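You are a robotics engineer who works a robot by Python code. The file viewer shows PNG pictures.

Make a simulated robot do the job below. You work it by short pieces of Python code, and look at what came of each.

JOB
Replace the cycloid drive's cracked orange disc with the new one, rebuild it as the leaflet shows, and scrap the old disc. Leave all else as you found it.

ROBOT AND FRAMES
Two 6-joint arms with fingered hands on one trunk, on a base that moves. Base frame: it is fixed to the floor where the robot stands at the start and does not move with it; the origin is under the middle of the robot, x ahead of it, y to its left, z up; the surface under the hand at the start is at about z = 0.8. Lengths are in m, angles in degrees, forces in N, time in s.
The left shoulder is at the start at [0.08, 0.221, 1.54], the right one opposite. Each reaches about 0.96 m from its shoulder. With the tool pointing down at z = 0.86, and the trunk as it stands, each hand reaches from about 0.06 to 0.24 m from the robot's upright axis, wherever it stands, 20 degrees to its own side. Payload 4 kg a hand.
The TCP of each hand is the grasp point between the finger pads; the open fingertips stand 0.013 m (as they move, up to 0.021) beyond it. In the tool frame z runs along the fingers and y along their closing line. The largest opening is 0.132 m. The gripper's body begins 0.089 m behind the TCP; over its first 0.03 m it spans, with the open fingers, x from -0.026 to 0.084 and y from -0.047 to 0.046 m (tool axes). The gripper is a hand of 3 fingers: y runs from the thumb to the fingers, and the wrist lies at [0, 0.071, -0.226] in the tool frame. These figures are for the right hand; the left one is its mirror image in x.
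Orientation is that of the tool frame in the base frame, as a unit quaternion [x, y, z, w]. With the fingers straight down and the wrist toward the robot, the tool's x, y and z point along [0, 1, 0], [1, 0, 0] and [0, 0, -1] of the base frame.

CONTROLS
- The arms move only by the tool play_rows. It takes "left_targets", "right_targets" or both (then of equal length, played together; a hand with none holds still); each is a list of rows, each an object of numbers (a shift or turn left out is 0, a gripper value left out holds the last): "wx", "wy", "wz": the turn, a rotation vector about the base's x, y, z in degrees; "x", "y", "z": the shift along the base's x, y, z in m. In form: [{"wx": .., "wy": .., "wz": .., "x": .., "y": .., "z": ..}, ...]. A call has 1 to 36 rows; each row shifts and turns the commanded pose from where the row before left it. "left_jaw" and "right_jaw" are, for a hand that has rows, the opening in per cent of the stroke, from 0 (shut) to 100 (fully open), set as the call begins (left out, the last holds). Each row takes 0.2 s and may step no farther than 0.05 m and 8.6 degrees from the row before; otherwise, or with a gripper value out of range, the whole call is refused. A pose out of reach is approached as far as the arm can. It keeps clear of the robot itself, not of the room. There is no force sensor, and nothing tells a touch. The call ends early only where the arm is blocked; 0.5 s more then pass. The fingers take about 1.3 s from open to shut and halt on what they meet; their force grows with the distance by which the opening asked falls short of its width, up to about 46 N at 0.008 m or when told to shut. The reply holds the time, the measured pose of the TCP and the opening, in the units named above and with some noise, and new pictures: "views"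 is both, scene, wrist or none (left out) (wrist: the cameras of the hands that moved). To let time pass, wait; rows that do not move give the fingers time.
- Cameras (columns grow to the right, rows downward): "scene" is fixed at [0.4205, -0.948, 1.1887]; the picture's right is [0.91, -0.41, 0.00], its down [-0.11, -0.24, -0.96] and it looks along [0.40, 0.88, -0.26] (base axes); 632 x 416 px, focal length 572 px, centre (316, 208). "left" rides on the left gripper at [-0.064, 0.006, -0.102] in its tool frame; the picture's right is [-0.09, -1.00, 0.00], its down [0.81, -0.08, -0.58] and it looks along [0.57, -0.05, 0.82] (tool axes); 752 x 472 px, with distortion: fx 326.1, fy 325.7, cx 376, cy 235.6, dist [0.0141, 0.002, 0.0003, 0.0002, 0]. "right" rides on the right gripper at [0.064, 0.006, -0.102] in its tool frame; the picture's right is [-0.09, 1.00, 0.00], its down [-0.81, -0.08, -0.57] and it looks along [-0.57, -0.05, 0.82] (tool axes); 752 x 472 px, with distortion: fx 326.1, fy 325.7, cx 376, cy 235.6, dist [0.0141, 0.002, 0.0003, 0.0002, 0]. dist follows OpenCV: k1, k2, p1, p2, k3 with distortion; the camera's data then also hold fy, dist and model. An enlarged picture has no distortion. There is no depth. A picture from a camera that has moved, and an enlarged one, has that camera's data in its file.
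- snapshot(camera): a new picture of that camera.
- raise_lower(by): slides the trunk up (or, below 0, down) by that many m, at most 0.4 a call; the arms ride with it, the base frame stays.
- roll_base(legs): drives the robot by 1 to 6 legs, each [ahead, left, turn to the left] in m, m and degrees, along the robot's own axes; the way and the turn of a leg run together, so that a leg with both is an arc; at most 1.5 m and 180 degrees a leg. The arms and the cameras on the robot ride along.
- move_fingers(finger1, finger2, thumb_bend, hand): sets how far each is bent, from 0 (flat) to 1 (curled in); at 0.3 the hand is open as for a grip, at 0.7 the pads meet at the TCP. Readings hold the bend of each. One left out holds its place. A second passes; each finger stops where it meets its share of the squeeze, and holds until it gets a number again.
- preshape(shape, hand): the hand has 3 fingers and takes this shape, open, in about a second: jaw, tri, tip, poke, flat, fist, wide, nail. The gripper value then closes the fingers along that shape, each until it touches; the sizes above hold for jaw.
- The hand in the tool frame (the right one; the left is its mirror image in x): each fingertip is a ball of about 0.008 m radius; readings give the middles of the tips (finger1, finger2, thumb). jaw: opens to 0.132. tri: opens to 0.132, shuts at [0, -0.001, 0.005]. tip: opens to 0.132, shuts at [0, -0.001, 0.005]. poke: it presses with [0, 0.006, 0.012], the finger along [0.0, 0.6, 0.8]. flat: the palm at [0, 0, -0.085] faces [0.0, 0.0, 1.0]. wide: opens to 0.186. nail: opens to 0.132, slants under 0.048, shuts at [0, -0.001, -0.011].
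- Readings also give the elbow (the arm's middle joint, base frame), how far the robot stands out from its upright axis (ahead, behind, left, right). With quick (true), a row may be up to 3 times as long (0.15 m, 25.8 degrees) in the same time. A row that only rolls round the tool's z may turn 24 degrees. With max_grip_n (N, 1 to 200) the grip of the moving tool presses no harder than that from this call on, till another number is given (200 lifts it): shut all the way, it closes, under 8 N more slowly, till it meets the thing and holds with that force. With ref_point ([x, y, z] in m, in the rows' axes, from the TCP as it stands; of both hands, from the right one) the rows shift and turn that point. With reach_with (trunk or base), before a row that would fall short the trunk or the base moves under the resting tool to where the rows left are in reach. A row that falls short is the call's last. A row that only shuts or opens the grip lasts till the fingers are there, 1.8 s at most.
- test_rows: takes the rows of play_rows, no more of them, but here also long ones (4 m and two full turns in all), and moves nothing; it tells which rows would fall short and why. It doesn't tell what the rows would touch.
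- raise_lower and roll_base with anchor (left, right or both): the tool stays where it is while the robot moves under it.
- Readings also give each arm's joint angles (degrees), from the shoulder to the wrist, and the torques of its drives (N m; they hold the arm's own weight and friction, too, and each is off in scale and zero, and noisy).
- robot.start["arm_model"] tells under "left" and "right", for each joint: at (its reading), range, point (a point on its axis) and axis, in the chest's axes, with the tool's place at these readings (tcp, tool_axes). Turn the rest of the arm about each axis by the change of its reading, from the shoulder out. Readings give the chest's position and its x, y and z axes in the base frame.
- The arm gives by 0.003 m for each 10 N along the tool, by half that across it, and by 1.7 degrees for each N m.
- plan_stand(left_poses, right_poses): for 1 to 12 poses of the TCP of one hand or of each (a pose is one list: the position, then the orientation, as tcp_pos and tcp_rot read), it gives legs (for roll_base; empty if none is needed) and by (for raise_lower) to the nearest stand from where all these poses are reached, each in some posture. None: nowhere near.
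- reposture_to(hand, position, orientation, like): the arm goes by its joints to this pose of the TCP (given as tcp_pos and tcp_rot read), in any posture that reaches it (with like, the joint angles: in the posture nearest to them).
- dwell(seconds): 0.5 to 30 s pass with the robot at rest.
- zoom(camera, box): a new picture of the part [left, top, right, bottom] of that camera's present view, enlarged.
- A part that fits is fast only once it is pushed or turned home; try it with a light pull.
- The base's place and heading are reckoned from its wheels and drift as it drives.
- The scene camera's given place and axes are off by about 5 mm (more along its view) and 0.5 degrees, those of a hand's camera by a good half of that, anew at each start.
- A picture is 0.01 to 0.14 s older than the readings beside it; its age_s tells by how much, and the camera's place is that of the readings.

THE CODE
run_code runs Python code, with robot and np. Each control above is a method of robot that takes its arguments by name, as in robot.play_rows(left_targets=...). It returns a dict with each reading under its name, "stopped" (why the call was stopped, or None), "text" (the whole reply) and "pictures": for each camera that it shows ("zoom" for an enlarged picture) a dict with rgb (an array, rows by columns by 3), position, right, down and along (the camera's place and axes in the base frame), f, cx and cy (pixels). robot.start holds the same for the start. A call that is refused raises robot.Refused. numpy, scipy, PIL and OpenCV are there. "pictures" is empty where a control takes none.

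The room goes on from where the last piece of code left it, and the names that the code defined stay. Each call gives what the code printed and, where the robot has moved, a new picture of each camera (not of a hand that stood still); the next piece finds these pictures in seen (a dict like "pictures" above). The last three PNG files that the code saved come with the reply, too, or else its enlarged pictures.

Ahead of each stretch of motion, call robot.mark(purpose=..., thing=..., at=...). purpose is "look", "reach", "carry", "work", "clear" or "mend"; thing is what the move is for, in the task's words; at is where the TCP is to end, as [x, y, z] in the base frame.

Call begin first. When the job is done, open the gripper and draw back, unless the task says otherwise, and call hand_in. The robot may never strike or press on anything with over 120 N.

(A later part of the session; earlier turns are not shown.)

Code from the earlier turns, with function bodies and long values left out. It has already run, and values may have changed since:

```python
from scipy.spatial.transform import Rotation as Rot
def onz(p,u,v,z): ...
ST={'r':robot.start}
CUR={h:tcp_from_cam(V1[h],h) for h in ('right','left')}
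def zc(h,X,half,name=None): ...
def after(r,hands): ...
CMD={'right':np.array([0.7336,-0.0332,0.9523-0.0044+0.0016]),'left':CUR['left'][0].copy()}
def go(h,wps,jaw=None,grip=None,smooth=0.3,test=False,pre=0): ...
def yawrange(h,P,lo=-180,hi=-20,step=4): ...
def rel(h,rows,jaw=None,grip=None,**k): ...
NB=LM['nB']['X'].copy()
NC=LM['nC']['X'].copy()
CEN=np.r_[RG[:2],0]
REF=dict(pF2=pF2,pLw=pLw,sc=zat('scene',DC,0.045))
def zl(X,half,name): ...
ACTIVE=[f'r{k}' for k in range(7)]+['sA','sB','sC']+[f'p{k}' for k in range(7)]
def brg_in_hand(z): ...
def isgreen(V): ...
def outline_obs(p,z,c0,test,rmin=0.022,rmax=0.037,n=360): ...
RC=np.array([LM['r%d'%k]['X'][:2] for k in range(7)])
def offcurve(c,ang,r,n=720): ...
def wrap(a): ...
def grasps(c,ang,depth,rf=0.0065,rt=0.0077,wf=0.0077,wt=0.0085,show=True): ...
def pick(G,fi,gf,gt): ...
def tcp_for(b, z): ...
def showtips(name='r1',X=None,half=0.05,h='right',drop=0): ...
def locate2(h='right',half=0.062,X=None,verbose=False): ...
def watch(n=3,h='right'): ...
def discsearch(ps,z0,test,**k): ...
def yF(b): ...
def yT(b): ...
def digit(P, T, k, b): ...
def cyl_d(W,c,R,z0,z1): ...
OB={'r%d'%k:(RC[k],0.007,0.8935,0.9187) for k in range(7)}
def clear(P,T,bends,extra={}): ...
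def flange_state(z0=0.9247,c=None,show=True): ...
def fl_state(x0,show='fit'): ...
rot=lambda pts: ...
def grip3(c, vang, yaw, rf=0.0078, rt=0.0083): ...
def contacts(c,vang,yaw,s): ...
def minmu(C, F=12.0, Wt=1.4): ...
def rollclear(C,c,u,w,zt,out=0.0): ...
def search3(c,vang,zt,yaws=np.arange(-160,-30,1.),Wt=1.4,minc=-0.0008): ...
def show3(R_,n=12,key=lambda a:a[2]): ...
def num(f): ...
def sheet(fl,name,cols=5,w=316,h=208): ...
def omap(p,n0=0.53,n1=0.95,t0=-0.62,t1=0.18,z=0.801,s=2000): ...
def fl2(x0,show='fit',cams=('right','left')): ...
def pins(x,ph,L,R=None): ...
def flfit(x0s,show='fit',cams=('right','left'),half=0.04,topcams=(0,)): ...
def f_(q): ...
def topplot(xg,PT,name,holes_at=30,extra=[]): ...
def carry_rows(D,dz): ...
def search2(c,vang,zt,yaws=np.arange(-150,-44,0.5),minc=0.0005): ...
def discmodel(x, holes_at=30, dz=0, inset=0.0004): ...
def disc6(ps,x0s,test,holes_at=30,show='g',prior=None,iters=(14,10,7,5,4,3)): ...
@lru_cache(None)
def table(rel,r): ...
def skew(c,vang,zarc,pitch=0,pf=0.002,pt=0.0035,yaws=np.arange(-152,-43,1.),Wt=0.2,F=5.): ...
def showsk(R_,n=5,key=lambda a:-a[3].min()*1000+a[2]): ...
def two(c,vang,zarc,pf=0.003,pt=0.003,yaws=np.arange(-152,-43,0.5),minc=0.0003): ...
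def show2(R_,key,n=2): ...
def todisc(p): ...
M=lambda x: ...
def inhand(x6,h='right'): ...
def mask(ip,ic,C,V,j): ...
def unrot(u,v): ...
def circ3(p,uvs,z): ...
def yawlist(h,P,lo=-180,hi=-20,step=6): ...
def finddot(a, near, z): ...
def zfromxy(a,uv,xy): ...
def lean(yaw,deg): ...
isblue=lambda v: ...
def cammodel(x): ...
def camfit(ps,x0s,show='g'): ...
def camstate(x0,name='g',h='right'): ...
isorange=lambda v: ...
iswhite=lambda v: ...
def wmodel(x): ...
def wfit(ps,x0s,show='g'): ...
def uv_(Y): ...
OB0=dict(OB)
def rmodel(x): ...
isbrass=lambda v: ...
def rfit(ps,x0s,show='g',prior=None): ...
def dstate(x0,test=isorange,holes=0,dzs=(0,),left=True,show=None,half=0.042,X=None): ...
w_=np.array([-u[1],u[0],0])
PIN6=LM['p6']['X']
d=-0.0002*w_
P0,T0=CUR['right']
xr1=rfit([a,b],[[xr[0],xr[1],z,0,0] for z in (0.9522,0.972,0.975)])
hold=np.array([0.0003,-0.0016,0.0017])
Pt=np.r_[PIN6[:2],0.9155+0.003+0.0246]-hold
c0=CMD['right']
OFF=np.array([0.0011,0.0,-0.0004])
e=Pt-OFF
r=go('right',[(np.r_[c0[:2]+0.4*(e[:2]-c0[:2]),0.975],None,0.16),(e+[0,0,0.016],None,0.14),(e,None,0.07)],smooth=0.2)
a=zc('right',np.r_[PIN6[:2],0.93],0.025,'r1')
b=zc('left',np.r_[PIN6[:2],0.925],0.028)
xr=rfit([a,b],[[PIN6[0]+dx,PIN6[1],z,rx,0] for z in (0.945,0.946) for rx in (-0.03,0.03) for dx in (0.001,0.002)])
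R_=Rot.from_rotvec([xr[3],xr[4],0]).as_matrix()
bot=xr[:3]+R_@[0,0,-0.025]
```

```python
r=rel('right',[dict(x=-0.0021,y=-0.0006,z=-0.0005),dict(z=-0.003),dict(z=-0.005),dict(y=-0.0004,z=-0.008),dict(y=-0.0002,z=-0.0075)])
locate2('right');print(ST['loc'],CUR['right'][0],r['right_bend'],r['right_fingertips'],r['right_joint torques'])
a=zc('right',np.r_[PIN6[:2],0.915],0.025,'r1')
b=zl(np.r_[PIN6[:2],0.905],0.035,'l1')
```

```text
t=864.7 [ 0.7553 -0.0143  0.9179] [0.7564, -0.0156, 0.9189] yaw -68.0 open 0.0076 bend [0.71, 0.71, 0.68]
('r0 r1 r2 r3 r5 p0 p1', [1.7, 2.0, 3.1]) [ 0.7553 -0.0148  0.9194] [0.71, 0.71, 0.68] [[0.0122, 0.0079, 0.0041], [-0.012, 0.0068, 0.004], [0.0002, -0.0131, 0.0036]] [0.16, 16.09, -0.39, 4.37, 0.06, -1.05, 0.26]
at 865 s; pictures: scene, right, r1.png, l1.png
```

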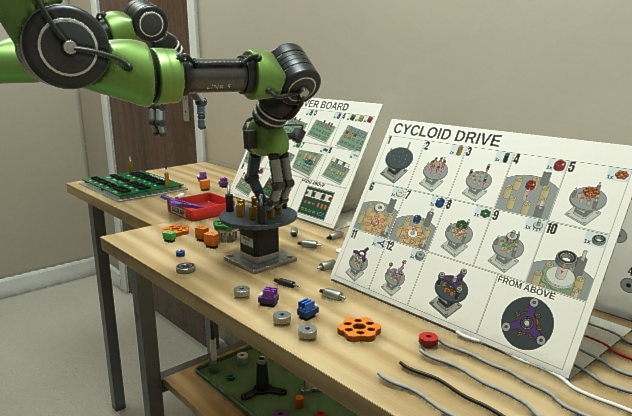

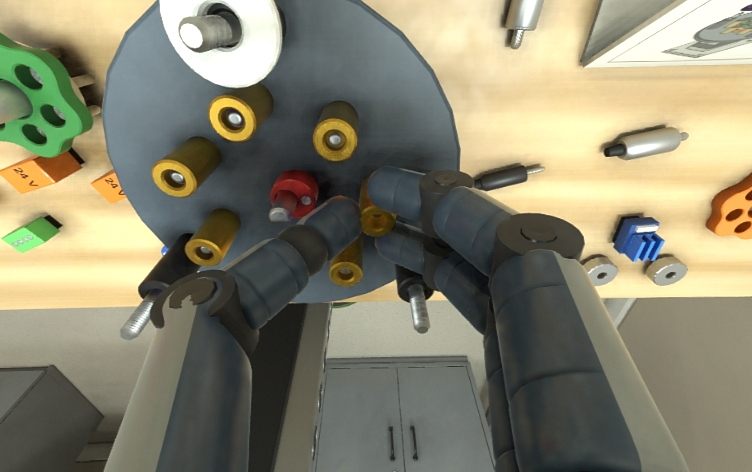

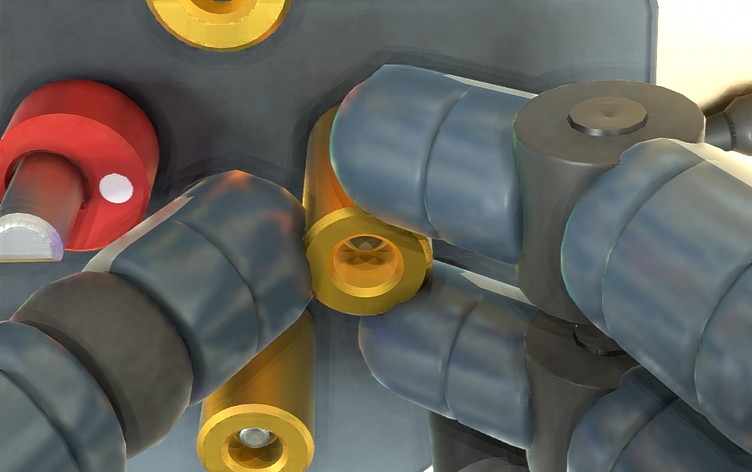

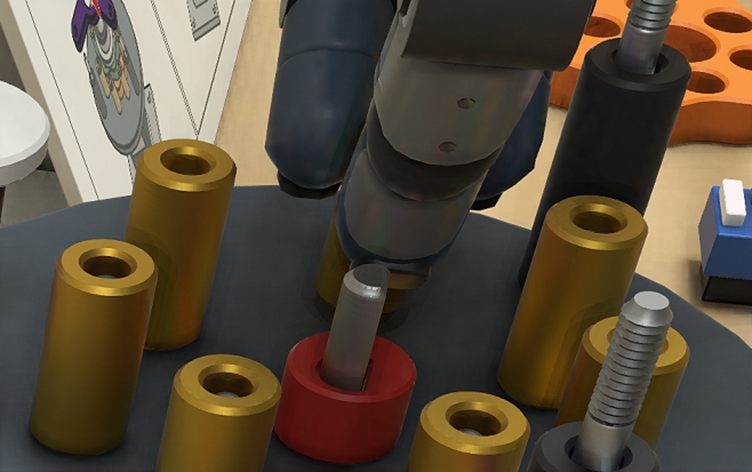

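```python
robot.mark(purpose='clear',thing='brass roller',at=(CUR['right'][0]+[0,0,0.04]).tolist())
r=rel('right',[{},{},dict(x=0.001,z=0.008),dict(z=0.02),dict(z=0.018)],jaw=0.016)
OB['r6']=OB0['r6'];OB.pop('pin6');OB.pop('rollC');ACTIVE[:]=['r0','r1','r2','r3','r4','r5','r6','sA','sC','p0','p1','p2','p3','p4','p5','p6']
locate2('right');print(ST['loc'])
a=zc('right',np.r_[CEN[:2],0.91],0.045,'r1');REF['ring_empty']=a
ND=np.array([0.7805,-0.311,0.811])
an=zc('right',ND,0.06);locate2('left');bn=zc('left',ND,0.06)
isnew=lambda v:(v[...,0]>v[...,1]+55)&(v[...,1]>v[...,2]+20)&(v[...,1]<0.68*v[...,0])
xn=disc6([an,bn],[[ND[0],ND[1],0.811,0,0,np.radians(va)] for va in range(-120,-60,10)],isnew,holes_at=0,prior=lambda x:np.r_[x[3:5]*300,(x[2]-0.811)*3000])
b=zc('left',np.r_[PIN6[:2],0.905],0.035)
xr=rfit([a,b],[[PIN6[0],PIN6[1],0.9187,0,0]],show='g0')
```

```text
t=866.9 [ 0.7565 -0.0141  0.966 ] [0.7566, -0.0163, 0.966] yaw -68.0 open 0.0166 bend [0.66, 0.66, 0.65]
('r0 r1 r2 r3 r6 sC p0 p1 p2 p3 p6', [1.7, 1.7, 5.7])
[ 0.7787 -0.3117  0.8108] [  -0.3    0.  -113.3] 406 840
[ 0.7787 -0.3117  0.8108] [  -0.3   -0.  -113.3] 405 839
[ 0.7565 -0.0162  0.9184] [ 0.1 -0.3] 297 390
at 867 s; pictures: scene, right, r1.png, g.png, g0.png
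```

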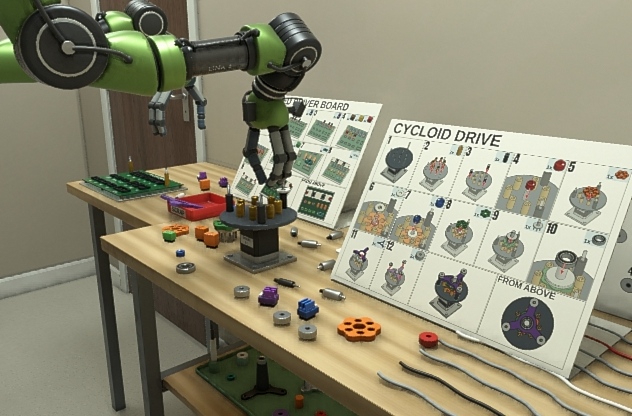

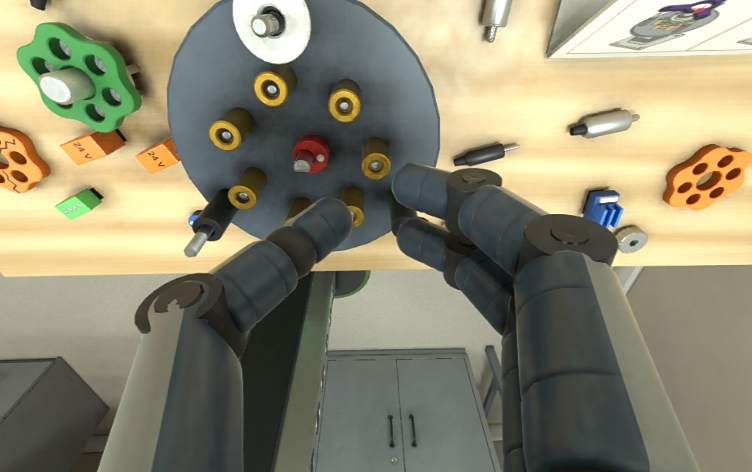

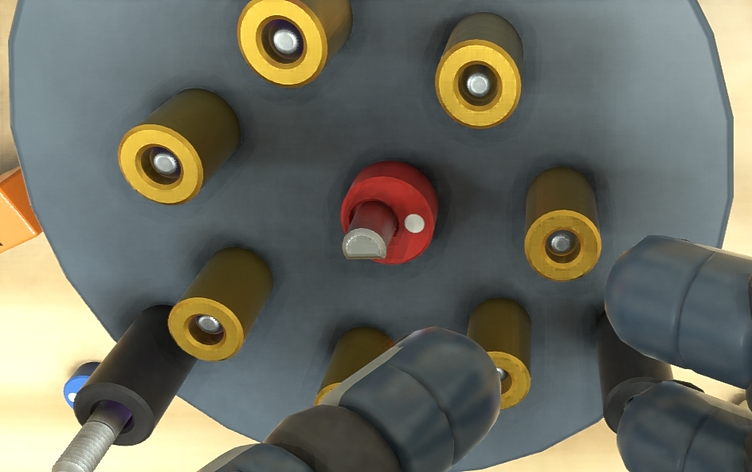

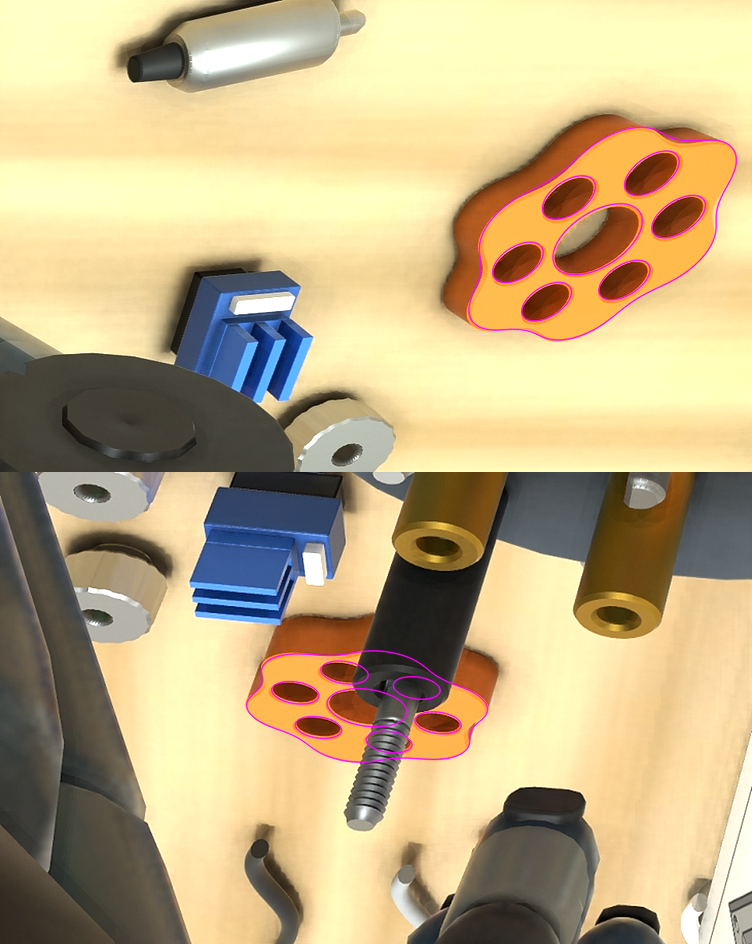

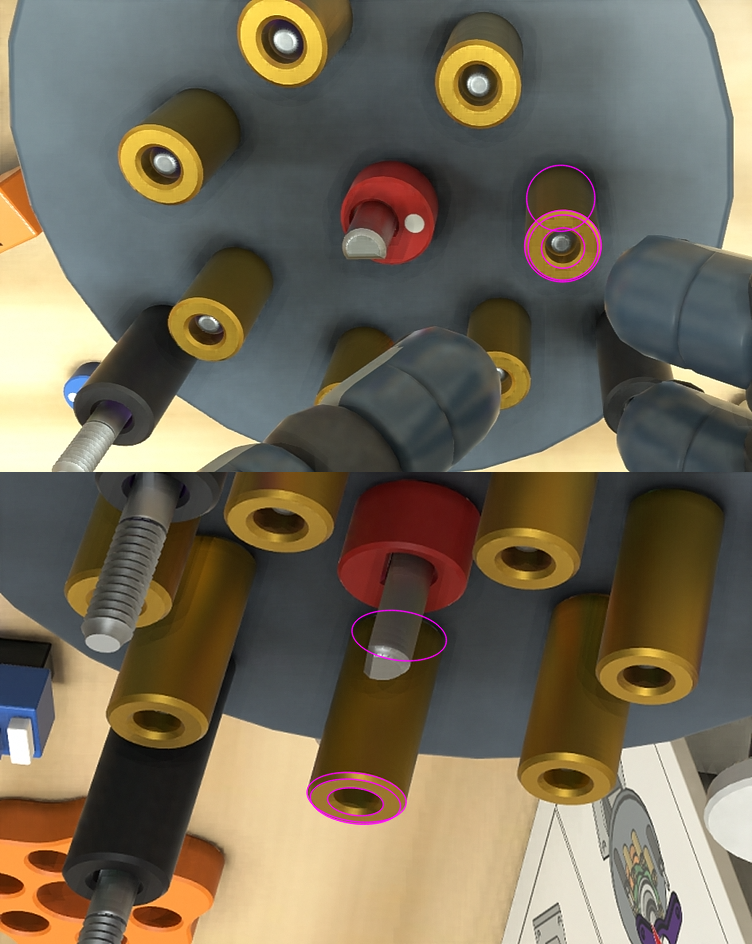

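```python
print(yawrange('right',xn[:3]+[0,0,0.003],step=3),yawrange('right',xn[:3]+[0,0,0.15],step=3))
Y=np.degrees(xn[5])+60;u=uv_(Y);w_=np.array([-u[1],u[0],0]);print(Y)
Pn=np.r_[xn[:2],0.8135]
wp=[(np.r_[0.762,-0.10,0.965],None,0.22),(np.r_[0.775,-0.27,0.90],lean(Y,0.8),0.24),(Pn-OFF+[0,0,0.06],None,0.18),(Pn-OFF+[0,0,0.04],None,0.08)]
go('right',wp,test=True)
```

```text
(-168, -108, 21) (-168, -78, 31)
-53.31698007341252
10 right hand would fall short: row 9, 10 (row 9: the arm is stretched; short by 0.007 m and 0.0 degrees; the last pose is in reach with the trunk moved by -0.05 m; with reach_with the robot looks for a place from which the rows are in reach)
at 867 s; pictures: scene
```

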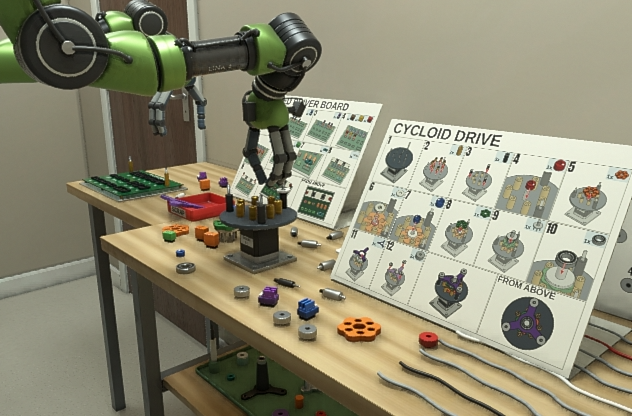

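```python
Y=np.degrees(xn[5]);u=uv_(Y);w_=np.array([-u[1],u[0],0])
wp=[(np.r_[0.762,-0.10,0.965],-82,0.22),(np.r_[0.775,-0.27,0.90],-108,0.24),(Pn-OFF+[0,0,0.06],lean(Y,0.8),0.18),(Pn-OFF+[0,0,0.04],None,0.08)]
t=go('right',wp+[(Pn-OFF,None,0.05)],test=True)
assert 'every row' in t
robot.mark(purpose='reach',thing='new orange disc',at=Pn.tolist())
r=go('right',wp,jaw=0.062)
a=zc('right',xn[:3],0.055,'r1');locate2('left');b=zc('left',xn[:3],0.06)
xn1=disc6([a],[xn],isnew,holes_at=0,prior=lambda x:np.r_[x[3:5]*300,(x[2]-0.811)*3000],show=None);inhand(xn1)
print(CUR['right'][0]-CMD['right'],r['right_joint torques'],r['right_fingertips'])
```

```text
14 every row is in reach
  t=870.1 [ 0.7797 -0.3119  0.8516] [0.7795, -0.3112, 0.8541] yaw -113.1 open 0.0615 bend [0.51, 0.51, 0.51]
[ 0.778  -0.3112  0.8093] [  -0.5    0.  -113.2] 237 472
  centre in tool [-1.7 -0.6 42.2] tilt 0.5 valley-yaw -0.1 | f1 z 37.8 gap 11.6 | f2 z 37.7 gap 10.6 | th z 37.7 gap 12.3 
[ 0.0021 -0.0001 -0.0023] [-0.27, 21.61, -0.42, 4.92, 0.13, -0.53, 0.07] [[0.0117, 0.0394, 0.0047], [-0.0115, 0.0387, 0.0049], [-0.0003, -0.0398, 0.0042]]
at 870 s; pictures: scene, right, r1.png
```

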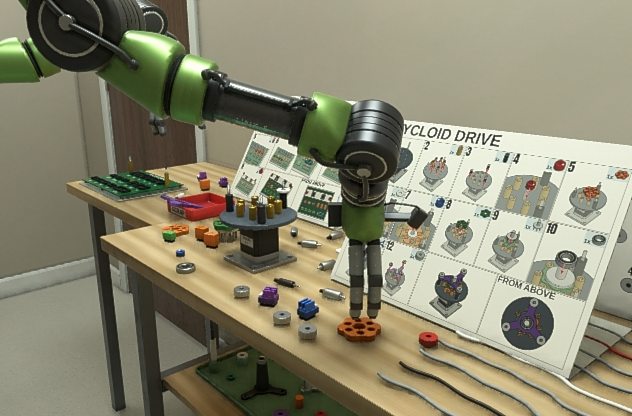

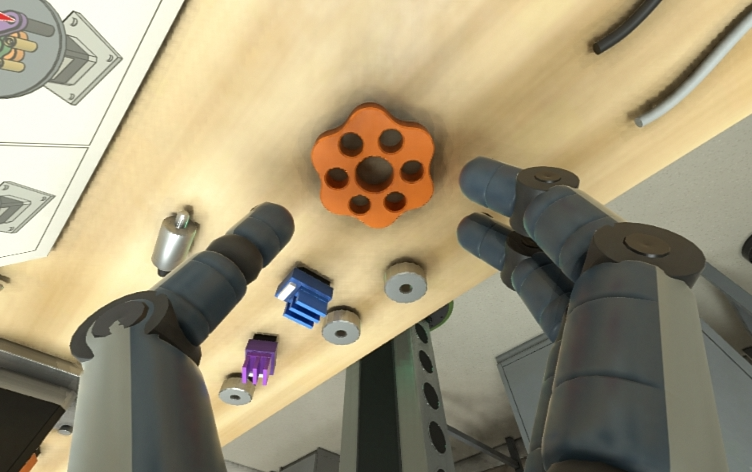

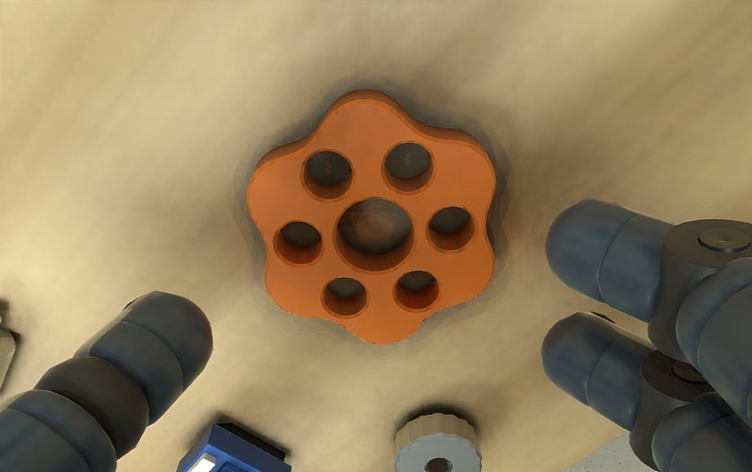

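```python
P0,T0=CUR['right']
d=xn1[:3]-T0@np.array([0,-0.001,0.0024])-P0;print(d)
r=go('right',[(CMD['right']+d*[1,1,0.7],None,0.08),(CMD['right']+d,None,0.035)],smooth=0.2)
print(r['right_joint torques'],r['right_fingertips'])
xn2=dstate(np.r_[xn1[:3]+[0,0,0.001],xn1[3:]],test=isnew,left=False)
```

```text
[-0.0021 -0.0003 -0.0398]
  t=871.4 [ 0.7763 -0.3125  0.8147] [0.7783, -0.313, 0.8139] yaw -113.2 open 0.0615 bend [0.51, 0.51, 0.51]
[0.93, 23.25, -0.55, 3.98, 0.22, -0.35, -0.03] [[0.0117, 0.0394, 0.0047], [-0.0115, 0.0387, 0.0049], [-0.0003, -0.0398, 0.0042]]
[ 0.7765 -0.3111  0.8122] [  -0.6   -0.2 -113.2] 228 425
  centre in tool [-0.4 -1.4  2.5] tilt 0.6 valley-yaw 0.0 | f1 z -2.0 gap 12.6 | f2 z -1.9 gap 11.8 | th z -2.0 gap 11.3
at 871 s; pictures: scene, right, r1.png
```

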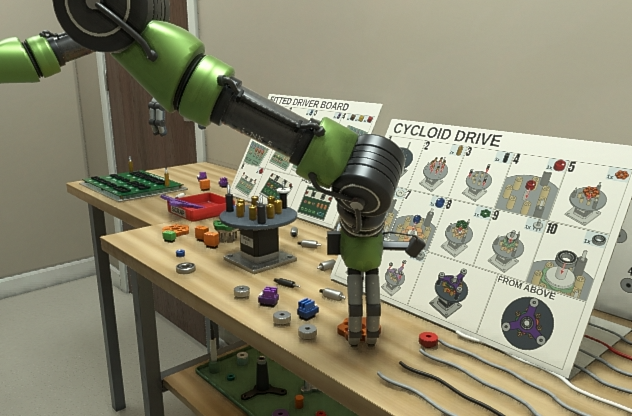

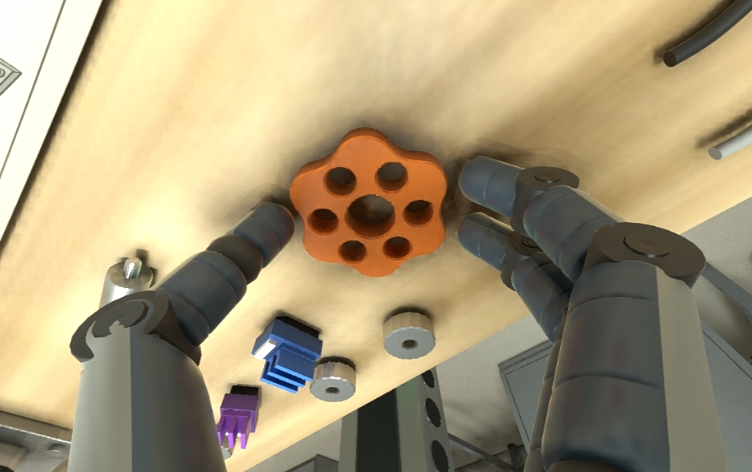

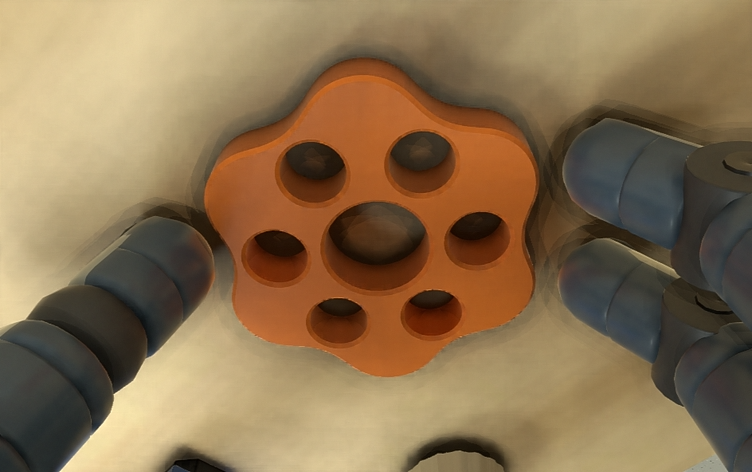

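```python
r=rel('right',[{}],jaw=0.04,grip=3)
print(r['right_joint torques'],r['right_fingertips'])
xn2=dstate(xn2,test=isnew,left=False)
robot.mark(purpose='carry',thing='new orange disc',at=[0.7465,0.0163,0.928])
r=rel('right',[dict(z=0.012)])
print(r['right_joint torques'],r['right_fingertips'])
xn3=dstate(xn2,test=isnew,left=False,dzs=(0,0.006,0.011))
```

```text
t=872.7 [ 0.776  -0.3122  0.8146] [0.7779, -0.3127, 0.8138] yaw -113.2 open 0.0515 bend [0.54, 0.54, 0.54]
[-0.09, 21.94, -0.39, 3.99, -0.09, -0.34, 0.12] [[0.0124, 0.034, 0.0046], [-0.0122, 0.0346, 0.0056], [-0.0002, -0.034, 0.0042]]
[ 0.7761 -0.311   0.8121] [  -0.2   -0.2 -113.3] 224 401
  centre in tool [-0.3 -1.2  2.6] tilt 0.3 valley-yaw -0.1 | f1 z -1.7 gap 7.1 | f2 z -2.4 gap 7.6 | th z -2.1 gap 5.8 
  t=873.5 [ 0.7767 -0.3116  0.8257] [0.7775, -0.3114, 0.8259] yaw -113.1 open 0.0512 bend [0.54, 0.54, 0.54]
[0.1, 22.99, -0.47, 4.55, 0.12, -0.61, 0.06] [[0.0124, 0.034, 0.0046], [-0.0119, 0.0345, 0.0058], [-0.0002, -0.034, 0.0042]]
[ 0.7768 -0.3104  0.8229] [  -0.3   -0.2 -113.2] 206 396
[ 0.7768 -0.3104  0.8229] [  -0.3   -0.2 -113.2] 205 395
  centre in tool [-0.4 -1.2  2.7] tilt 0.4 valley-yaw -0.1 | f1 z -1.4 gap 7.0 | f2 z -2.4 gap 7.4 | th z -2.0 gap 5.8
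at 874 s; pictures: scene, right, r1.png
```

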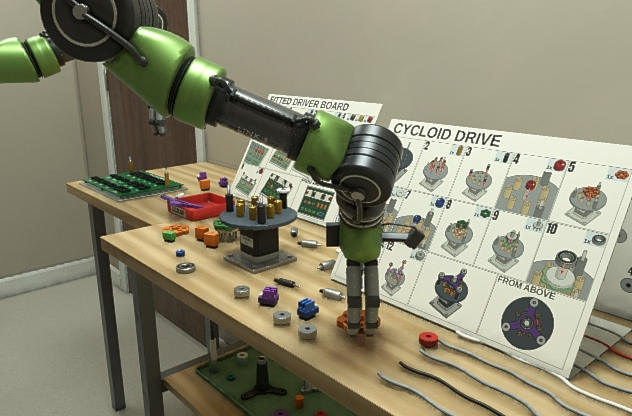

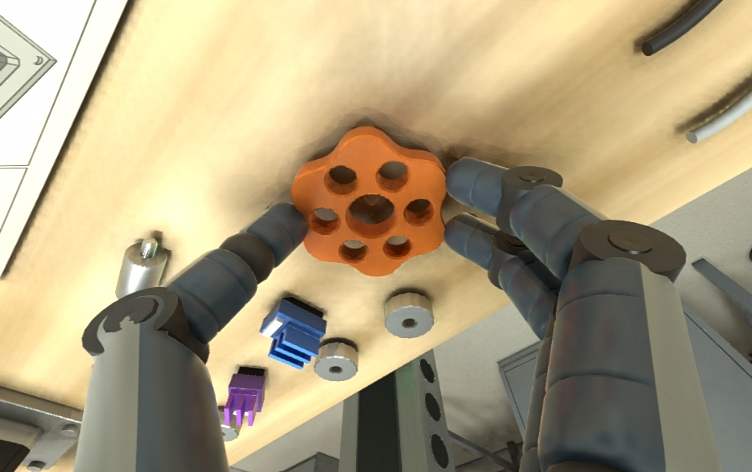

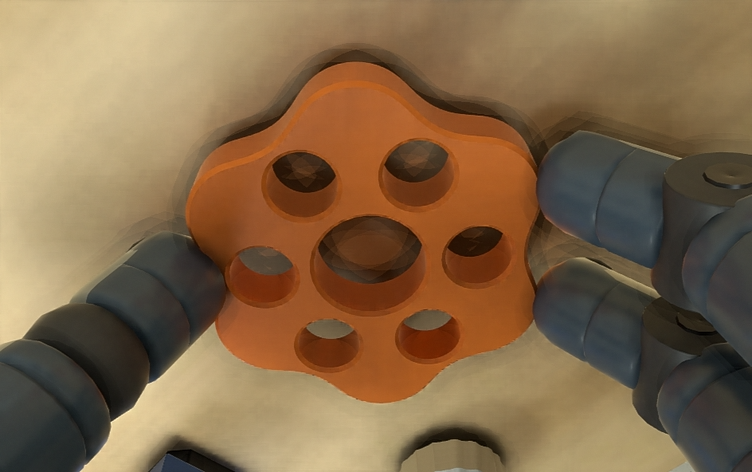

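```python
rd=onz(REF['ring_empty'],414.5,223.5,0.9040);print('red dot',rd,np.degrees(np.arctan2(*(rd[:2]-CEN[:2])[::-1])))
Y=-73.0;u=uv_(Y);w_=np.array([-u[1],u[0],0])
DT=np.array([0.7465,0.0163]);Tt=lean(Y,0.8)
Ph=np.r_[DT,0.9335]-Tt@np.array([-0.0004,-0.0012,0.0027]);OFF=np.array([0.0016,0.0005,-0.0004])
c0=CMD['right']
wp=[(c0+[0,0.005,0.045],None,0.18),(np.r_[0.762,-0.15,0.968],lean(-90,0.8),0.23),(np.r_[(Ph-OFF)[:2],0.969],Tt,0.2),(Ph-OFF,None,0.06)]
t=go('right',wp,test=True);assert 'every row' in t
r=go('right',wp,smooth=0.25)
locate2('right');print(ST['loc'],CUR['right'][0]-Ph,r['right_joint torques'],r['right_fingertips'])
xn4=dstate(np.r_[DT,0.9335,0,0,np.radians(Y)],test=isnew,show='g')
```

```text
red dot [0.7475 0.0113 0.904 ] -77.23394344648626
14 every row is in reach
  t=877.5 [0.7469 0.0164 0.9367] [0.7475, 0.0135, 0.9378] yaw -73.0 open 0.0512 bend [0.54, 0.54, 0.54]
('r0 r1 r2 sC p0 p1 p2', [1.4, 1.9, 3.9]) [-0.0008  0.0003  0.0002] [1.32, 19.7, -0.53, 4.97, 0.19, -0.2, -0.04] [[0.0124, 0.034, 0.0046], [-0.0119, 0.0345, 0.0058], [-0.0002, -0.034, 0.0042]]
[0.7463 0.0166 0.9339] [  0.5  -0.1 -73.1] 312 583
  centre in tool [ 0.2 -1.   2.5] tilt 0.5 valley-yaw -0.1 | f1 z -1.3 gap 6.8 | f2 z -2.4 gap 7.4 | th z -2.5 gap 5.9
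at 877 s; pictures: scene, right, r1.png, l1.png, g.png
```

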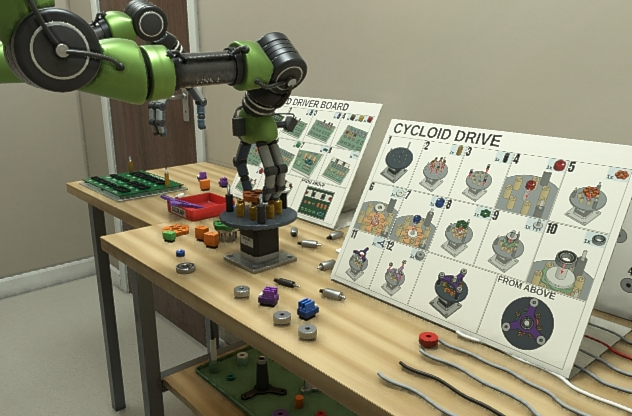

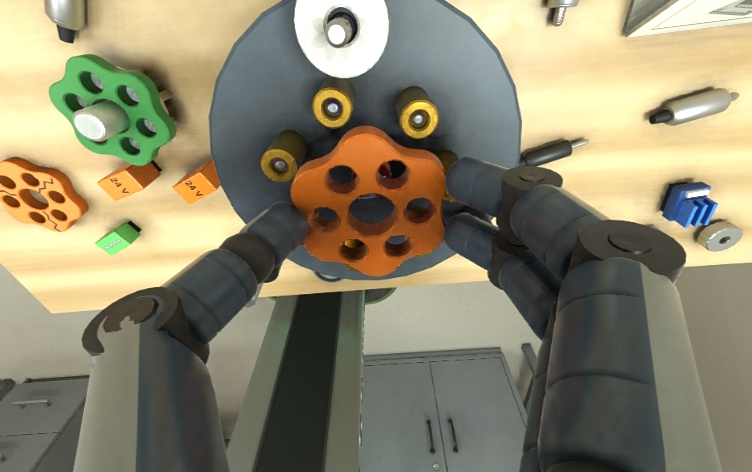

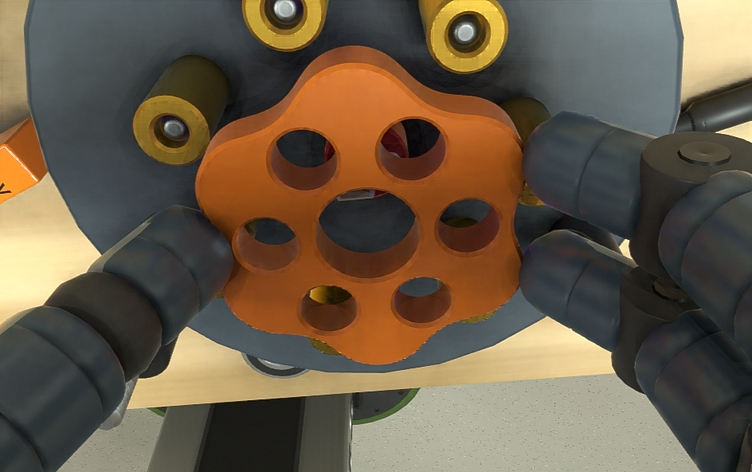

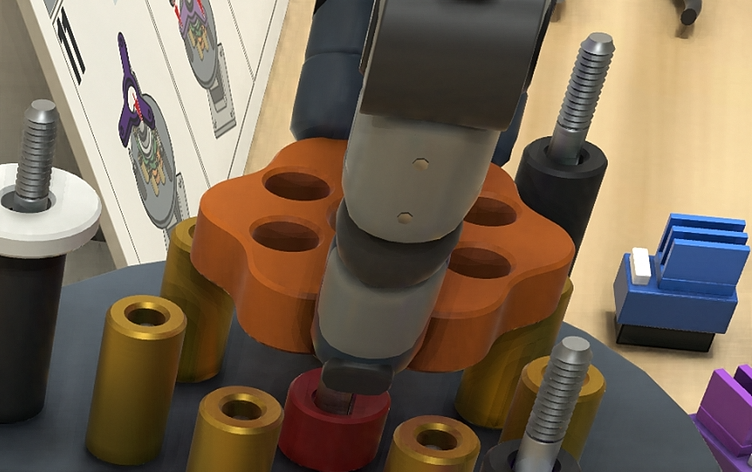

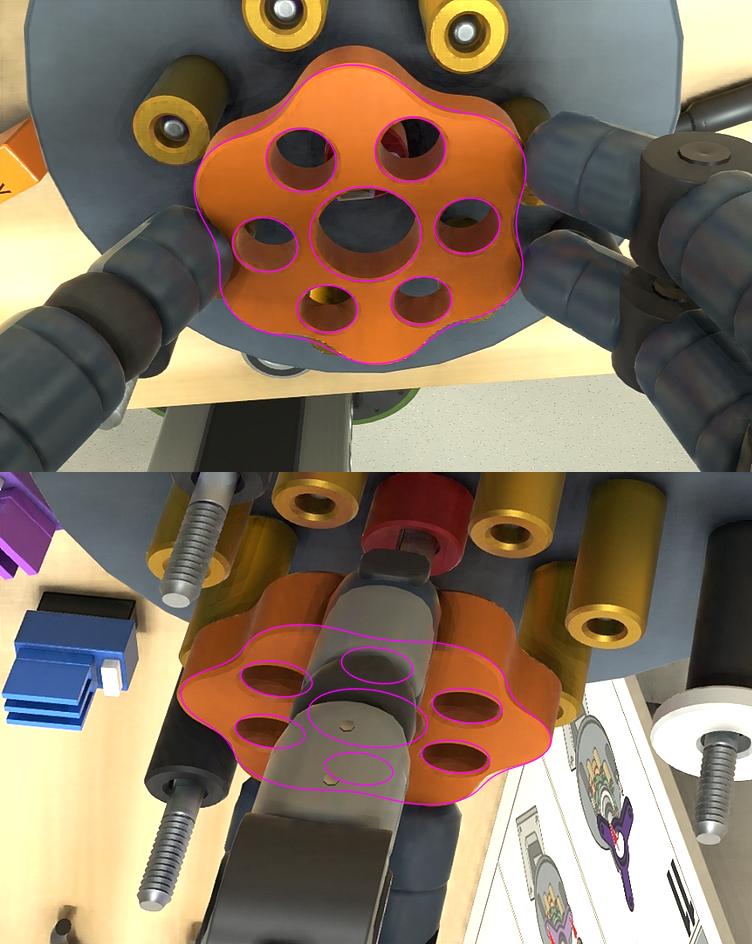

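```python
r=rel('right',[dict(y=-0.0002,z=-0.004),dict(z=-0.004),dict(z=-0.002)])
locate2('right');print(ST['loc'],CUR['right'][0]-CMD['right'],r['right_joint torques'],r['right_fingertips'])
xn5=dstate(xn4-np.r_[0,0,0.0095,0,0,0],test=isnew)
```

```text
t=878.5 [0.7482 0.0142 0.9255] [0.7472, 0.0123, 0.9278] yaw -73.0 open 0.0512 bend [0.54, 0.54, 0.54]
('r0 r1 r2 r5 p0 p1 p2 p6', [1.5, 5.4, 11.8]) [ 0.0014  0.0001 -0.0003] [0.68, 18.27, -0.52, 5.1, 0.16, -0.21, -0.03] [[0.0124, 0.034, 0.0046], [-0.0119, 0.0345, 0.0058], [-0.0002, -0.034, 0.0042]]
[0.7467 0.0158 0.9236] [  0.5  -0.1 -73.1] 311 598
  centre in tool [ 0.1 -1.1  2.8] tilt 0.5 valley-yaw -0.1 | f1 z -1.2 gap 6.9 | f2 z -2.2 gap 7.4 | th z -2.1 gap 5.8
at 879 s; pictures: scene, right, r1.png, l1.png
```

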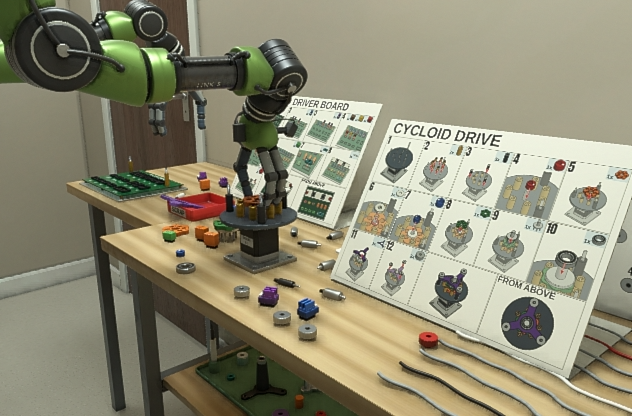

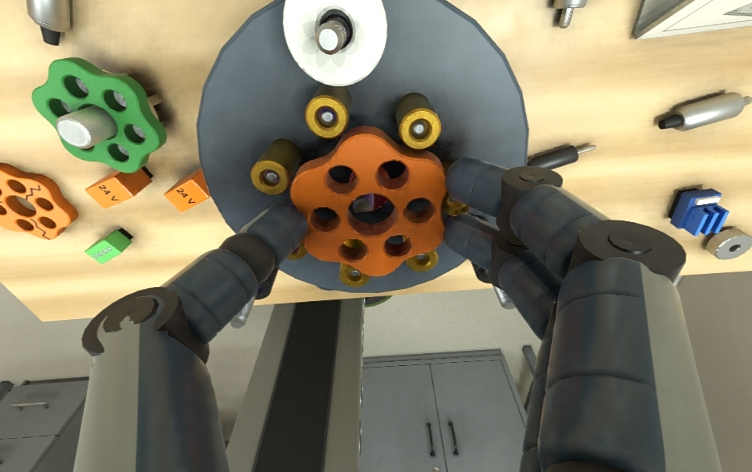

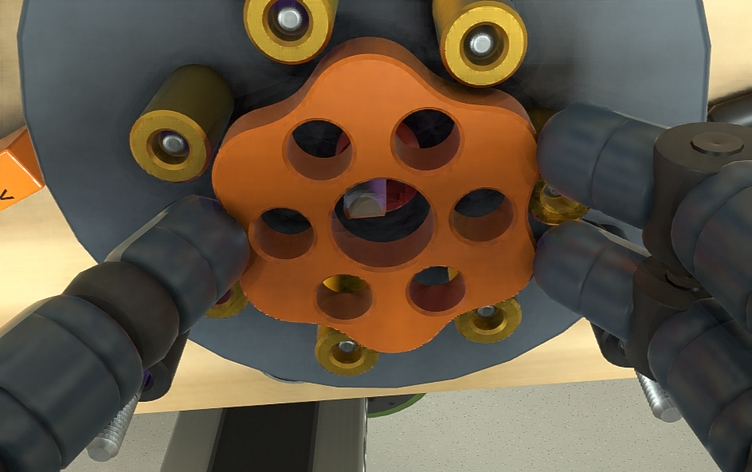

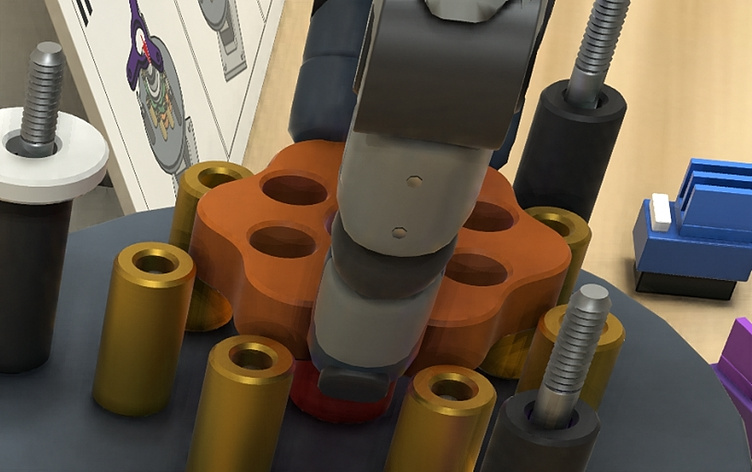

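```python
r=rel('right',[dict(y=0.0005,x=-0.0002,z=-0.0015),{}])
robot.mark(purpose='clear',thing='new orange disc',at=(CUR['right'][0]+[0,0,0.02]).tolist())
r=rel('right',[{},{},{},dict(z=0.006),dict(z=0.012)],jaw=0.060)
locate2('right');print(ST['loc'],CUR['right'][0]-CMD['right'],r['right_joint torques'],r['right_fingertips'])
xo2=dstate(np.r_[DT,0.9035,0,0,np.radians(-73)],test=isnew,dzs=(0,0.005,0.0105),show='g')
```

```text
t=879.1 [0.7482 0.0144 0.925 ] [0.7472, 0.0126, 0.9273] yaw -73.0 open 0.0512 bend [0.54, 0.54, 0.54]
  t=881.3 [0.7463 0.0163 0.944 ] [0.7485, 0.0154, 0.9432] yaw -73.0 open 0.0599 bend [0.52, 0.52, 0.52]
('r0 r1 r2 r3 r6 p0 p1 p2 p3 p5 p6', [1.5, 1.6, 3.4]) [ 0.0016  0.001  -0.0001] [0.07, 19.43, -0.1, 5.35, 0.25, -0.39, 0.0] [[0.0127, 0.038, 0.0045], [-0.0119, 0.0384, 0.006], [-0.0001, -0.0391, 0.0034]]
[0.7461 0.0162 0.9037] [ -0.1  -0.3 -71.9] 326 633
[0.7465 0.0163 0.9047] [  0.7  -2.2 -71.8] 262 553
  centre in tool [-0.8 -0.9 39.3] tilt 0.4 valley-yaw 1.2 | f1 z 35.2 gap 10.6 | f2 z 33.8 gap 10.4 | th z 35.5 gap 11.3
at 881 s; pictures: scene, right, r1.png, l1.png, g.png
```

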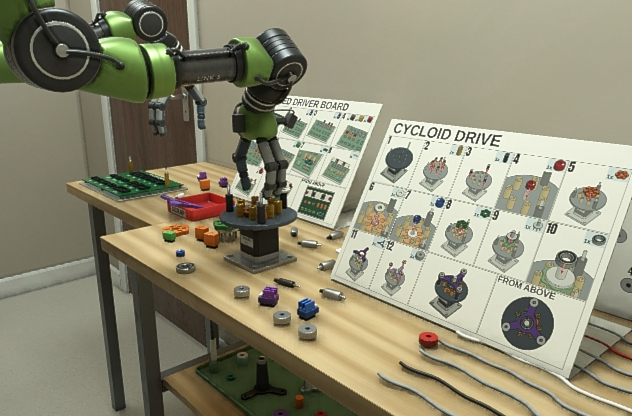

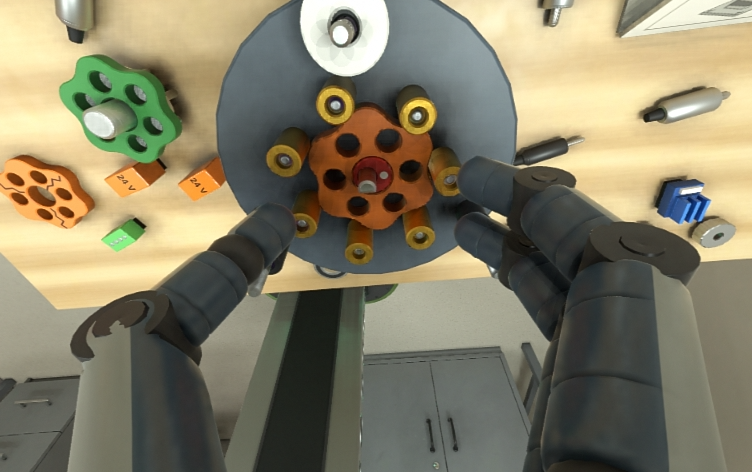

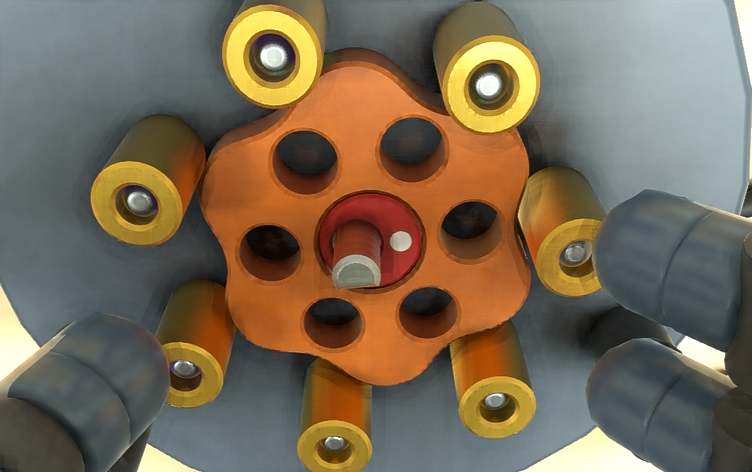

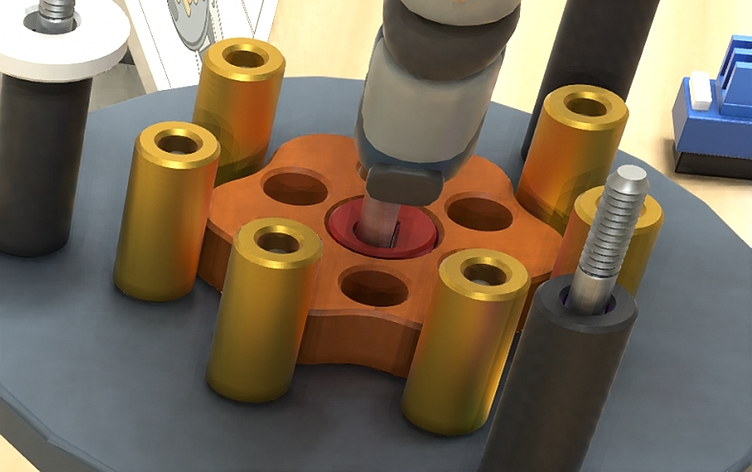

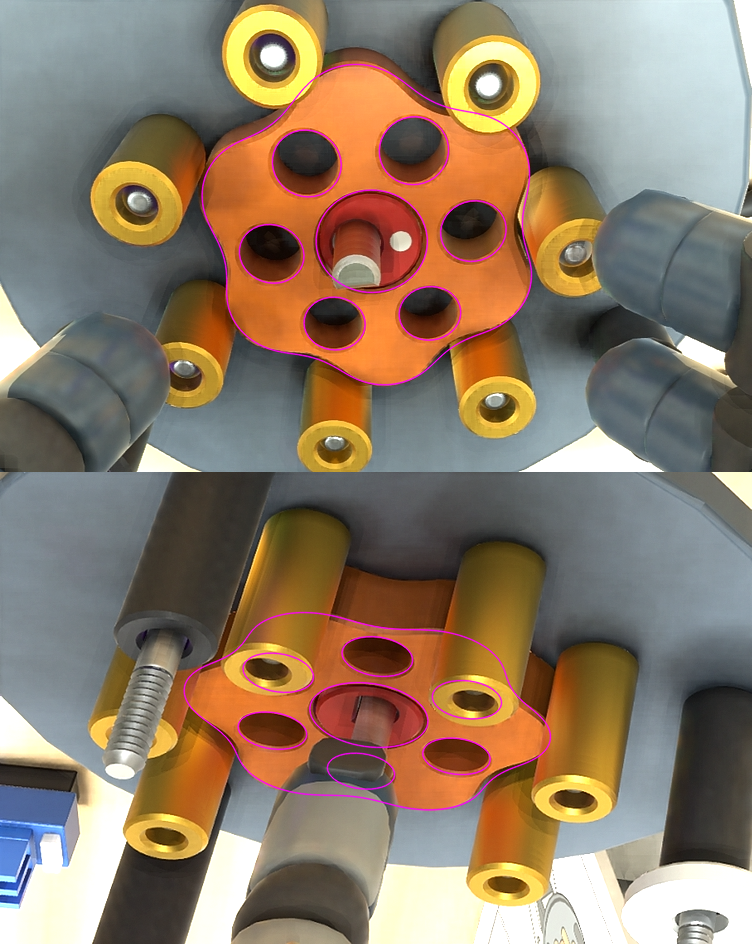

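```python
Y=-73.3;u=uv_(Y);w_=np.array([-u[1],u[0],0])
Pw=np.r_[NB[:2],0.9336]-0.0015*u;OFF=np.array([0.0012,0.0005,-0.0002])
robot.mark(purpose='reach',thing='white washer',at=Pw.tolist())
c0=CMD['right']
r=go('right',[(np.r_[c0[:2]+[0.012,0.004],0.962],None,0.1),(Pw-OFF+[0,0,0.026],lean(Y,1.2),0.1),(Pw-OFF+[0,0,0.018],None,0.04)],jaw=0.029,smooth=0.25)
locate2('right');print(ST['loc'],CUR['right'][0]-CMD['right'],r['right_fingertips'])
W,a=showtips('r1',np.r_[NB[:2],0.935],0.035)
locate2('left');b=zc('left',np.r_[NB[:2],0.935],0.03)
xw=wfit([a,b],[[NB[0],NB[1],z,0,0] for z in (0.9315,0.9325)]);print(W,(W-xw[:3])@w_,(W-xw[:3])@u)
```

```text
t=883.1 [0.8029 0.0375 0.9505] [0.8027, 0.0378, 0.9509] yaw -73.5 open 0.0298 bend [0.61, 0.61, 0.61]
('r1 r2 r3 r4 r5 r6 sA p1', [2.6, 3.7, 15.0]) [0.002  0.0017 0.0008] [[0.0117, 0.0219, 0.005], [-0.0118, 0.0232, 0.0049], [-0.0001, -0.0236, 0.0043]]
[0.8032 0.0359 0.9311] [-0.  1.] 169 234
[0.8023 0.0359 0.93  ] [-5.4 12.1] 109 215
[[0.8201 0.0205 0.9481]
 [0.7979 0.0126 0.9484]
 [0.7959 0.0608 0.9477]] [ 0.0118 -0.0117  0.0002] [ 0.0196  0.0208 -0.026 ]
at 883 s; pictures: scene, right, r1.png, g.png
```

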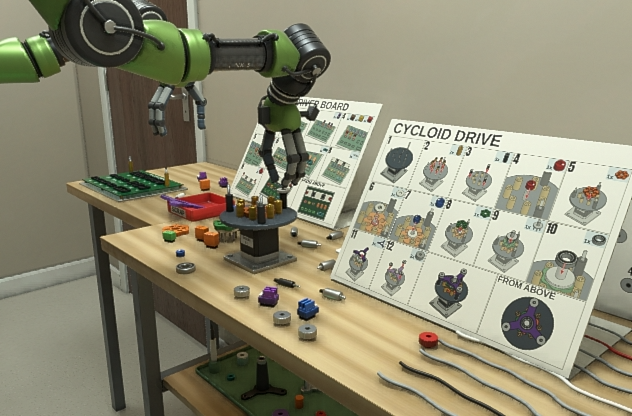

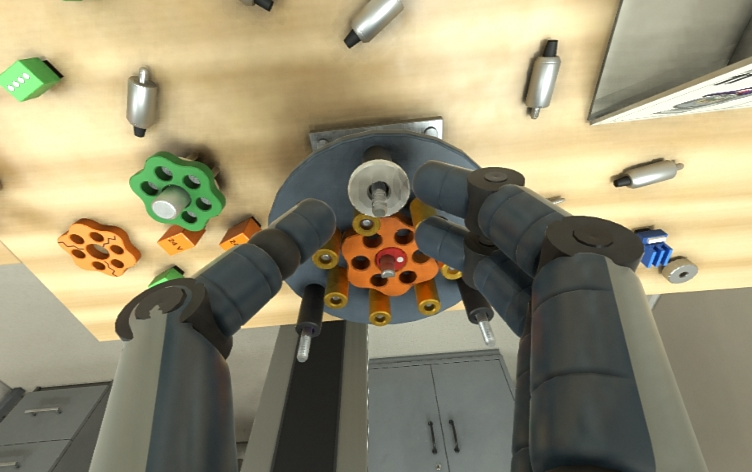

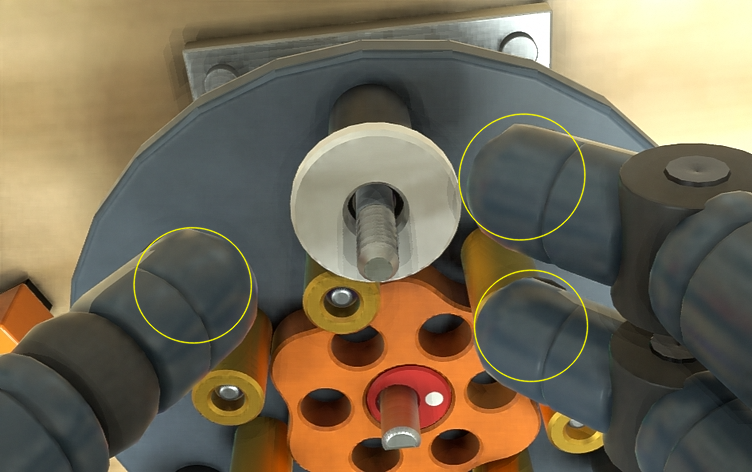

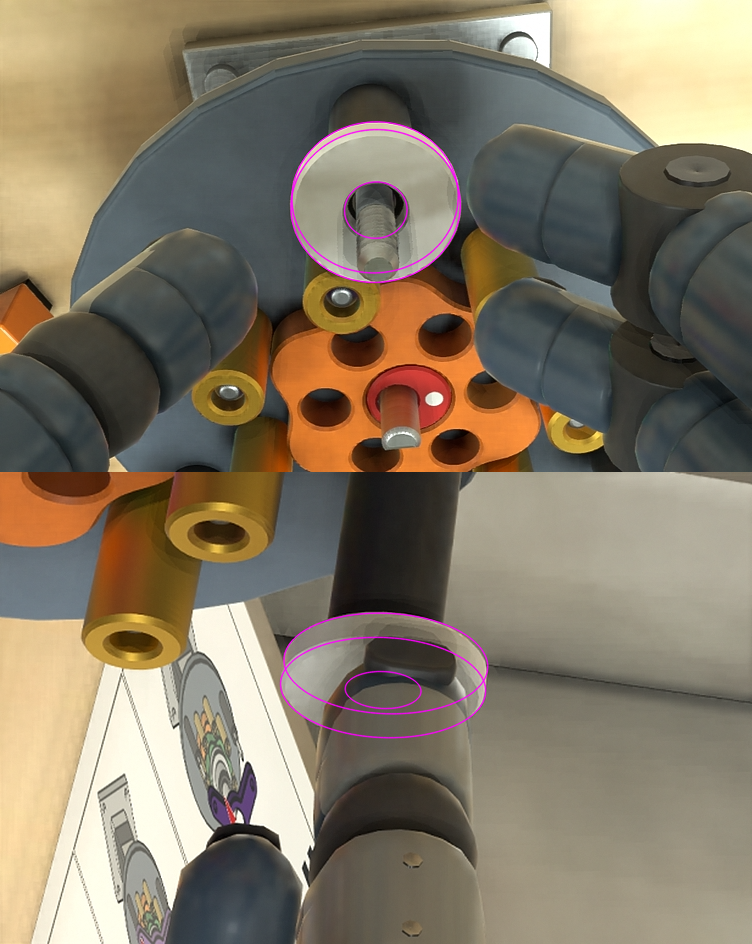

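```python
d=0.0008*u-0.0004*w_
r=rel('right',[dict(x=d[0],y=d[1],z=-0.006),dict(z=-0.010),dict(z=-0.0043)])
def wstate(x0,dzs=(0,),show='g'):
    locate2('right');a=zc('right',x0[:3],0.03,'r1');locate2('left');b=zc('left',x0[:3],0.03)
    x=wfit([a,b],[x0+np.r_[0,0,dz,0,0] for dz in dzs],show=show)
    P0,T0=CUR['right'];W=P0+np.array(ST['r']['right_fingertips'])@T0.T;R_=Rot.from_rotvec([x[3],x[4],0]).as_matrix()
    print(' tips r,z:',[np.round([np.hypot(*(R_.T@(w-x[:3]))[:2])*1e3,(R_.T@(w-x[:3]))[2]*1e3],1).tolist() for w in W],'in tool',np.round(T0.T@(x[:3]-P0)*1e3,1),ST['r']['right_joint torques'])
    return x
xw=wstate(xw)
```

```text
t=884.0 [0.8026 0.0366 0.9322] [0.8027, 0.0362, 0.932] yaw -73.6 open 0.0292 bend [0.61, 0.61, 0.61]
[0.8027 0.036  0.9312] [-0.3  0.6] 153 195
 tips r,z: [[23.5, -3.1], [25.0, -3.0], [24.9, -3.4]] in tool [0.4 1.4 1.4] [-0.12, 23.7, -0.52, 5.09, 0.15, -0.22, -0.03]
at 884 s; pictures: scene, right, r1.png, g.png
```

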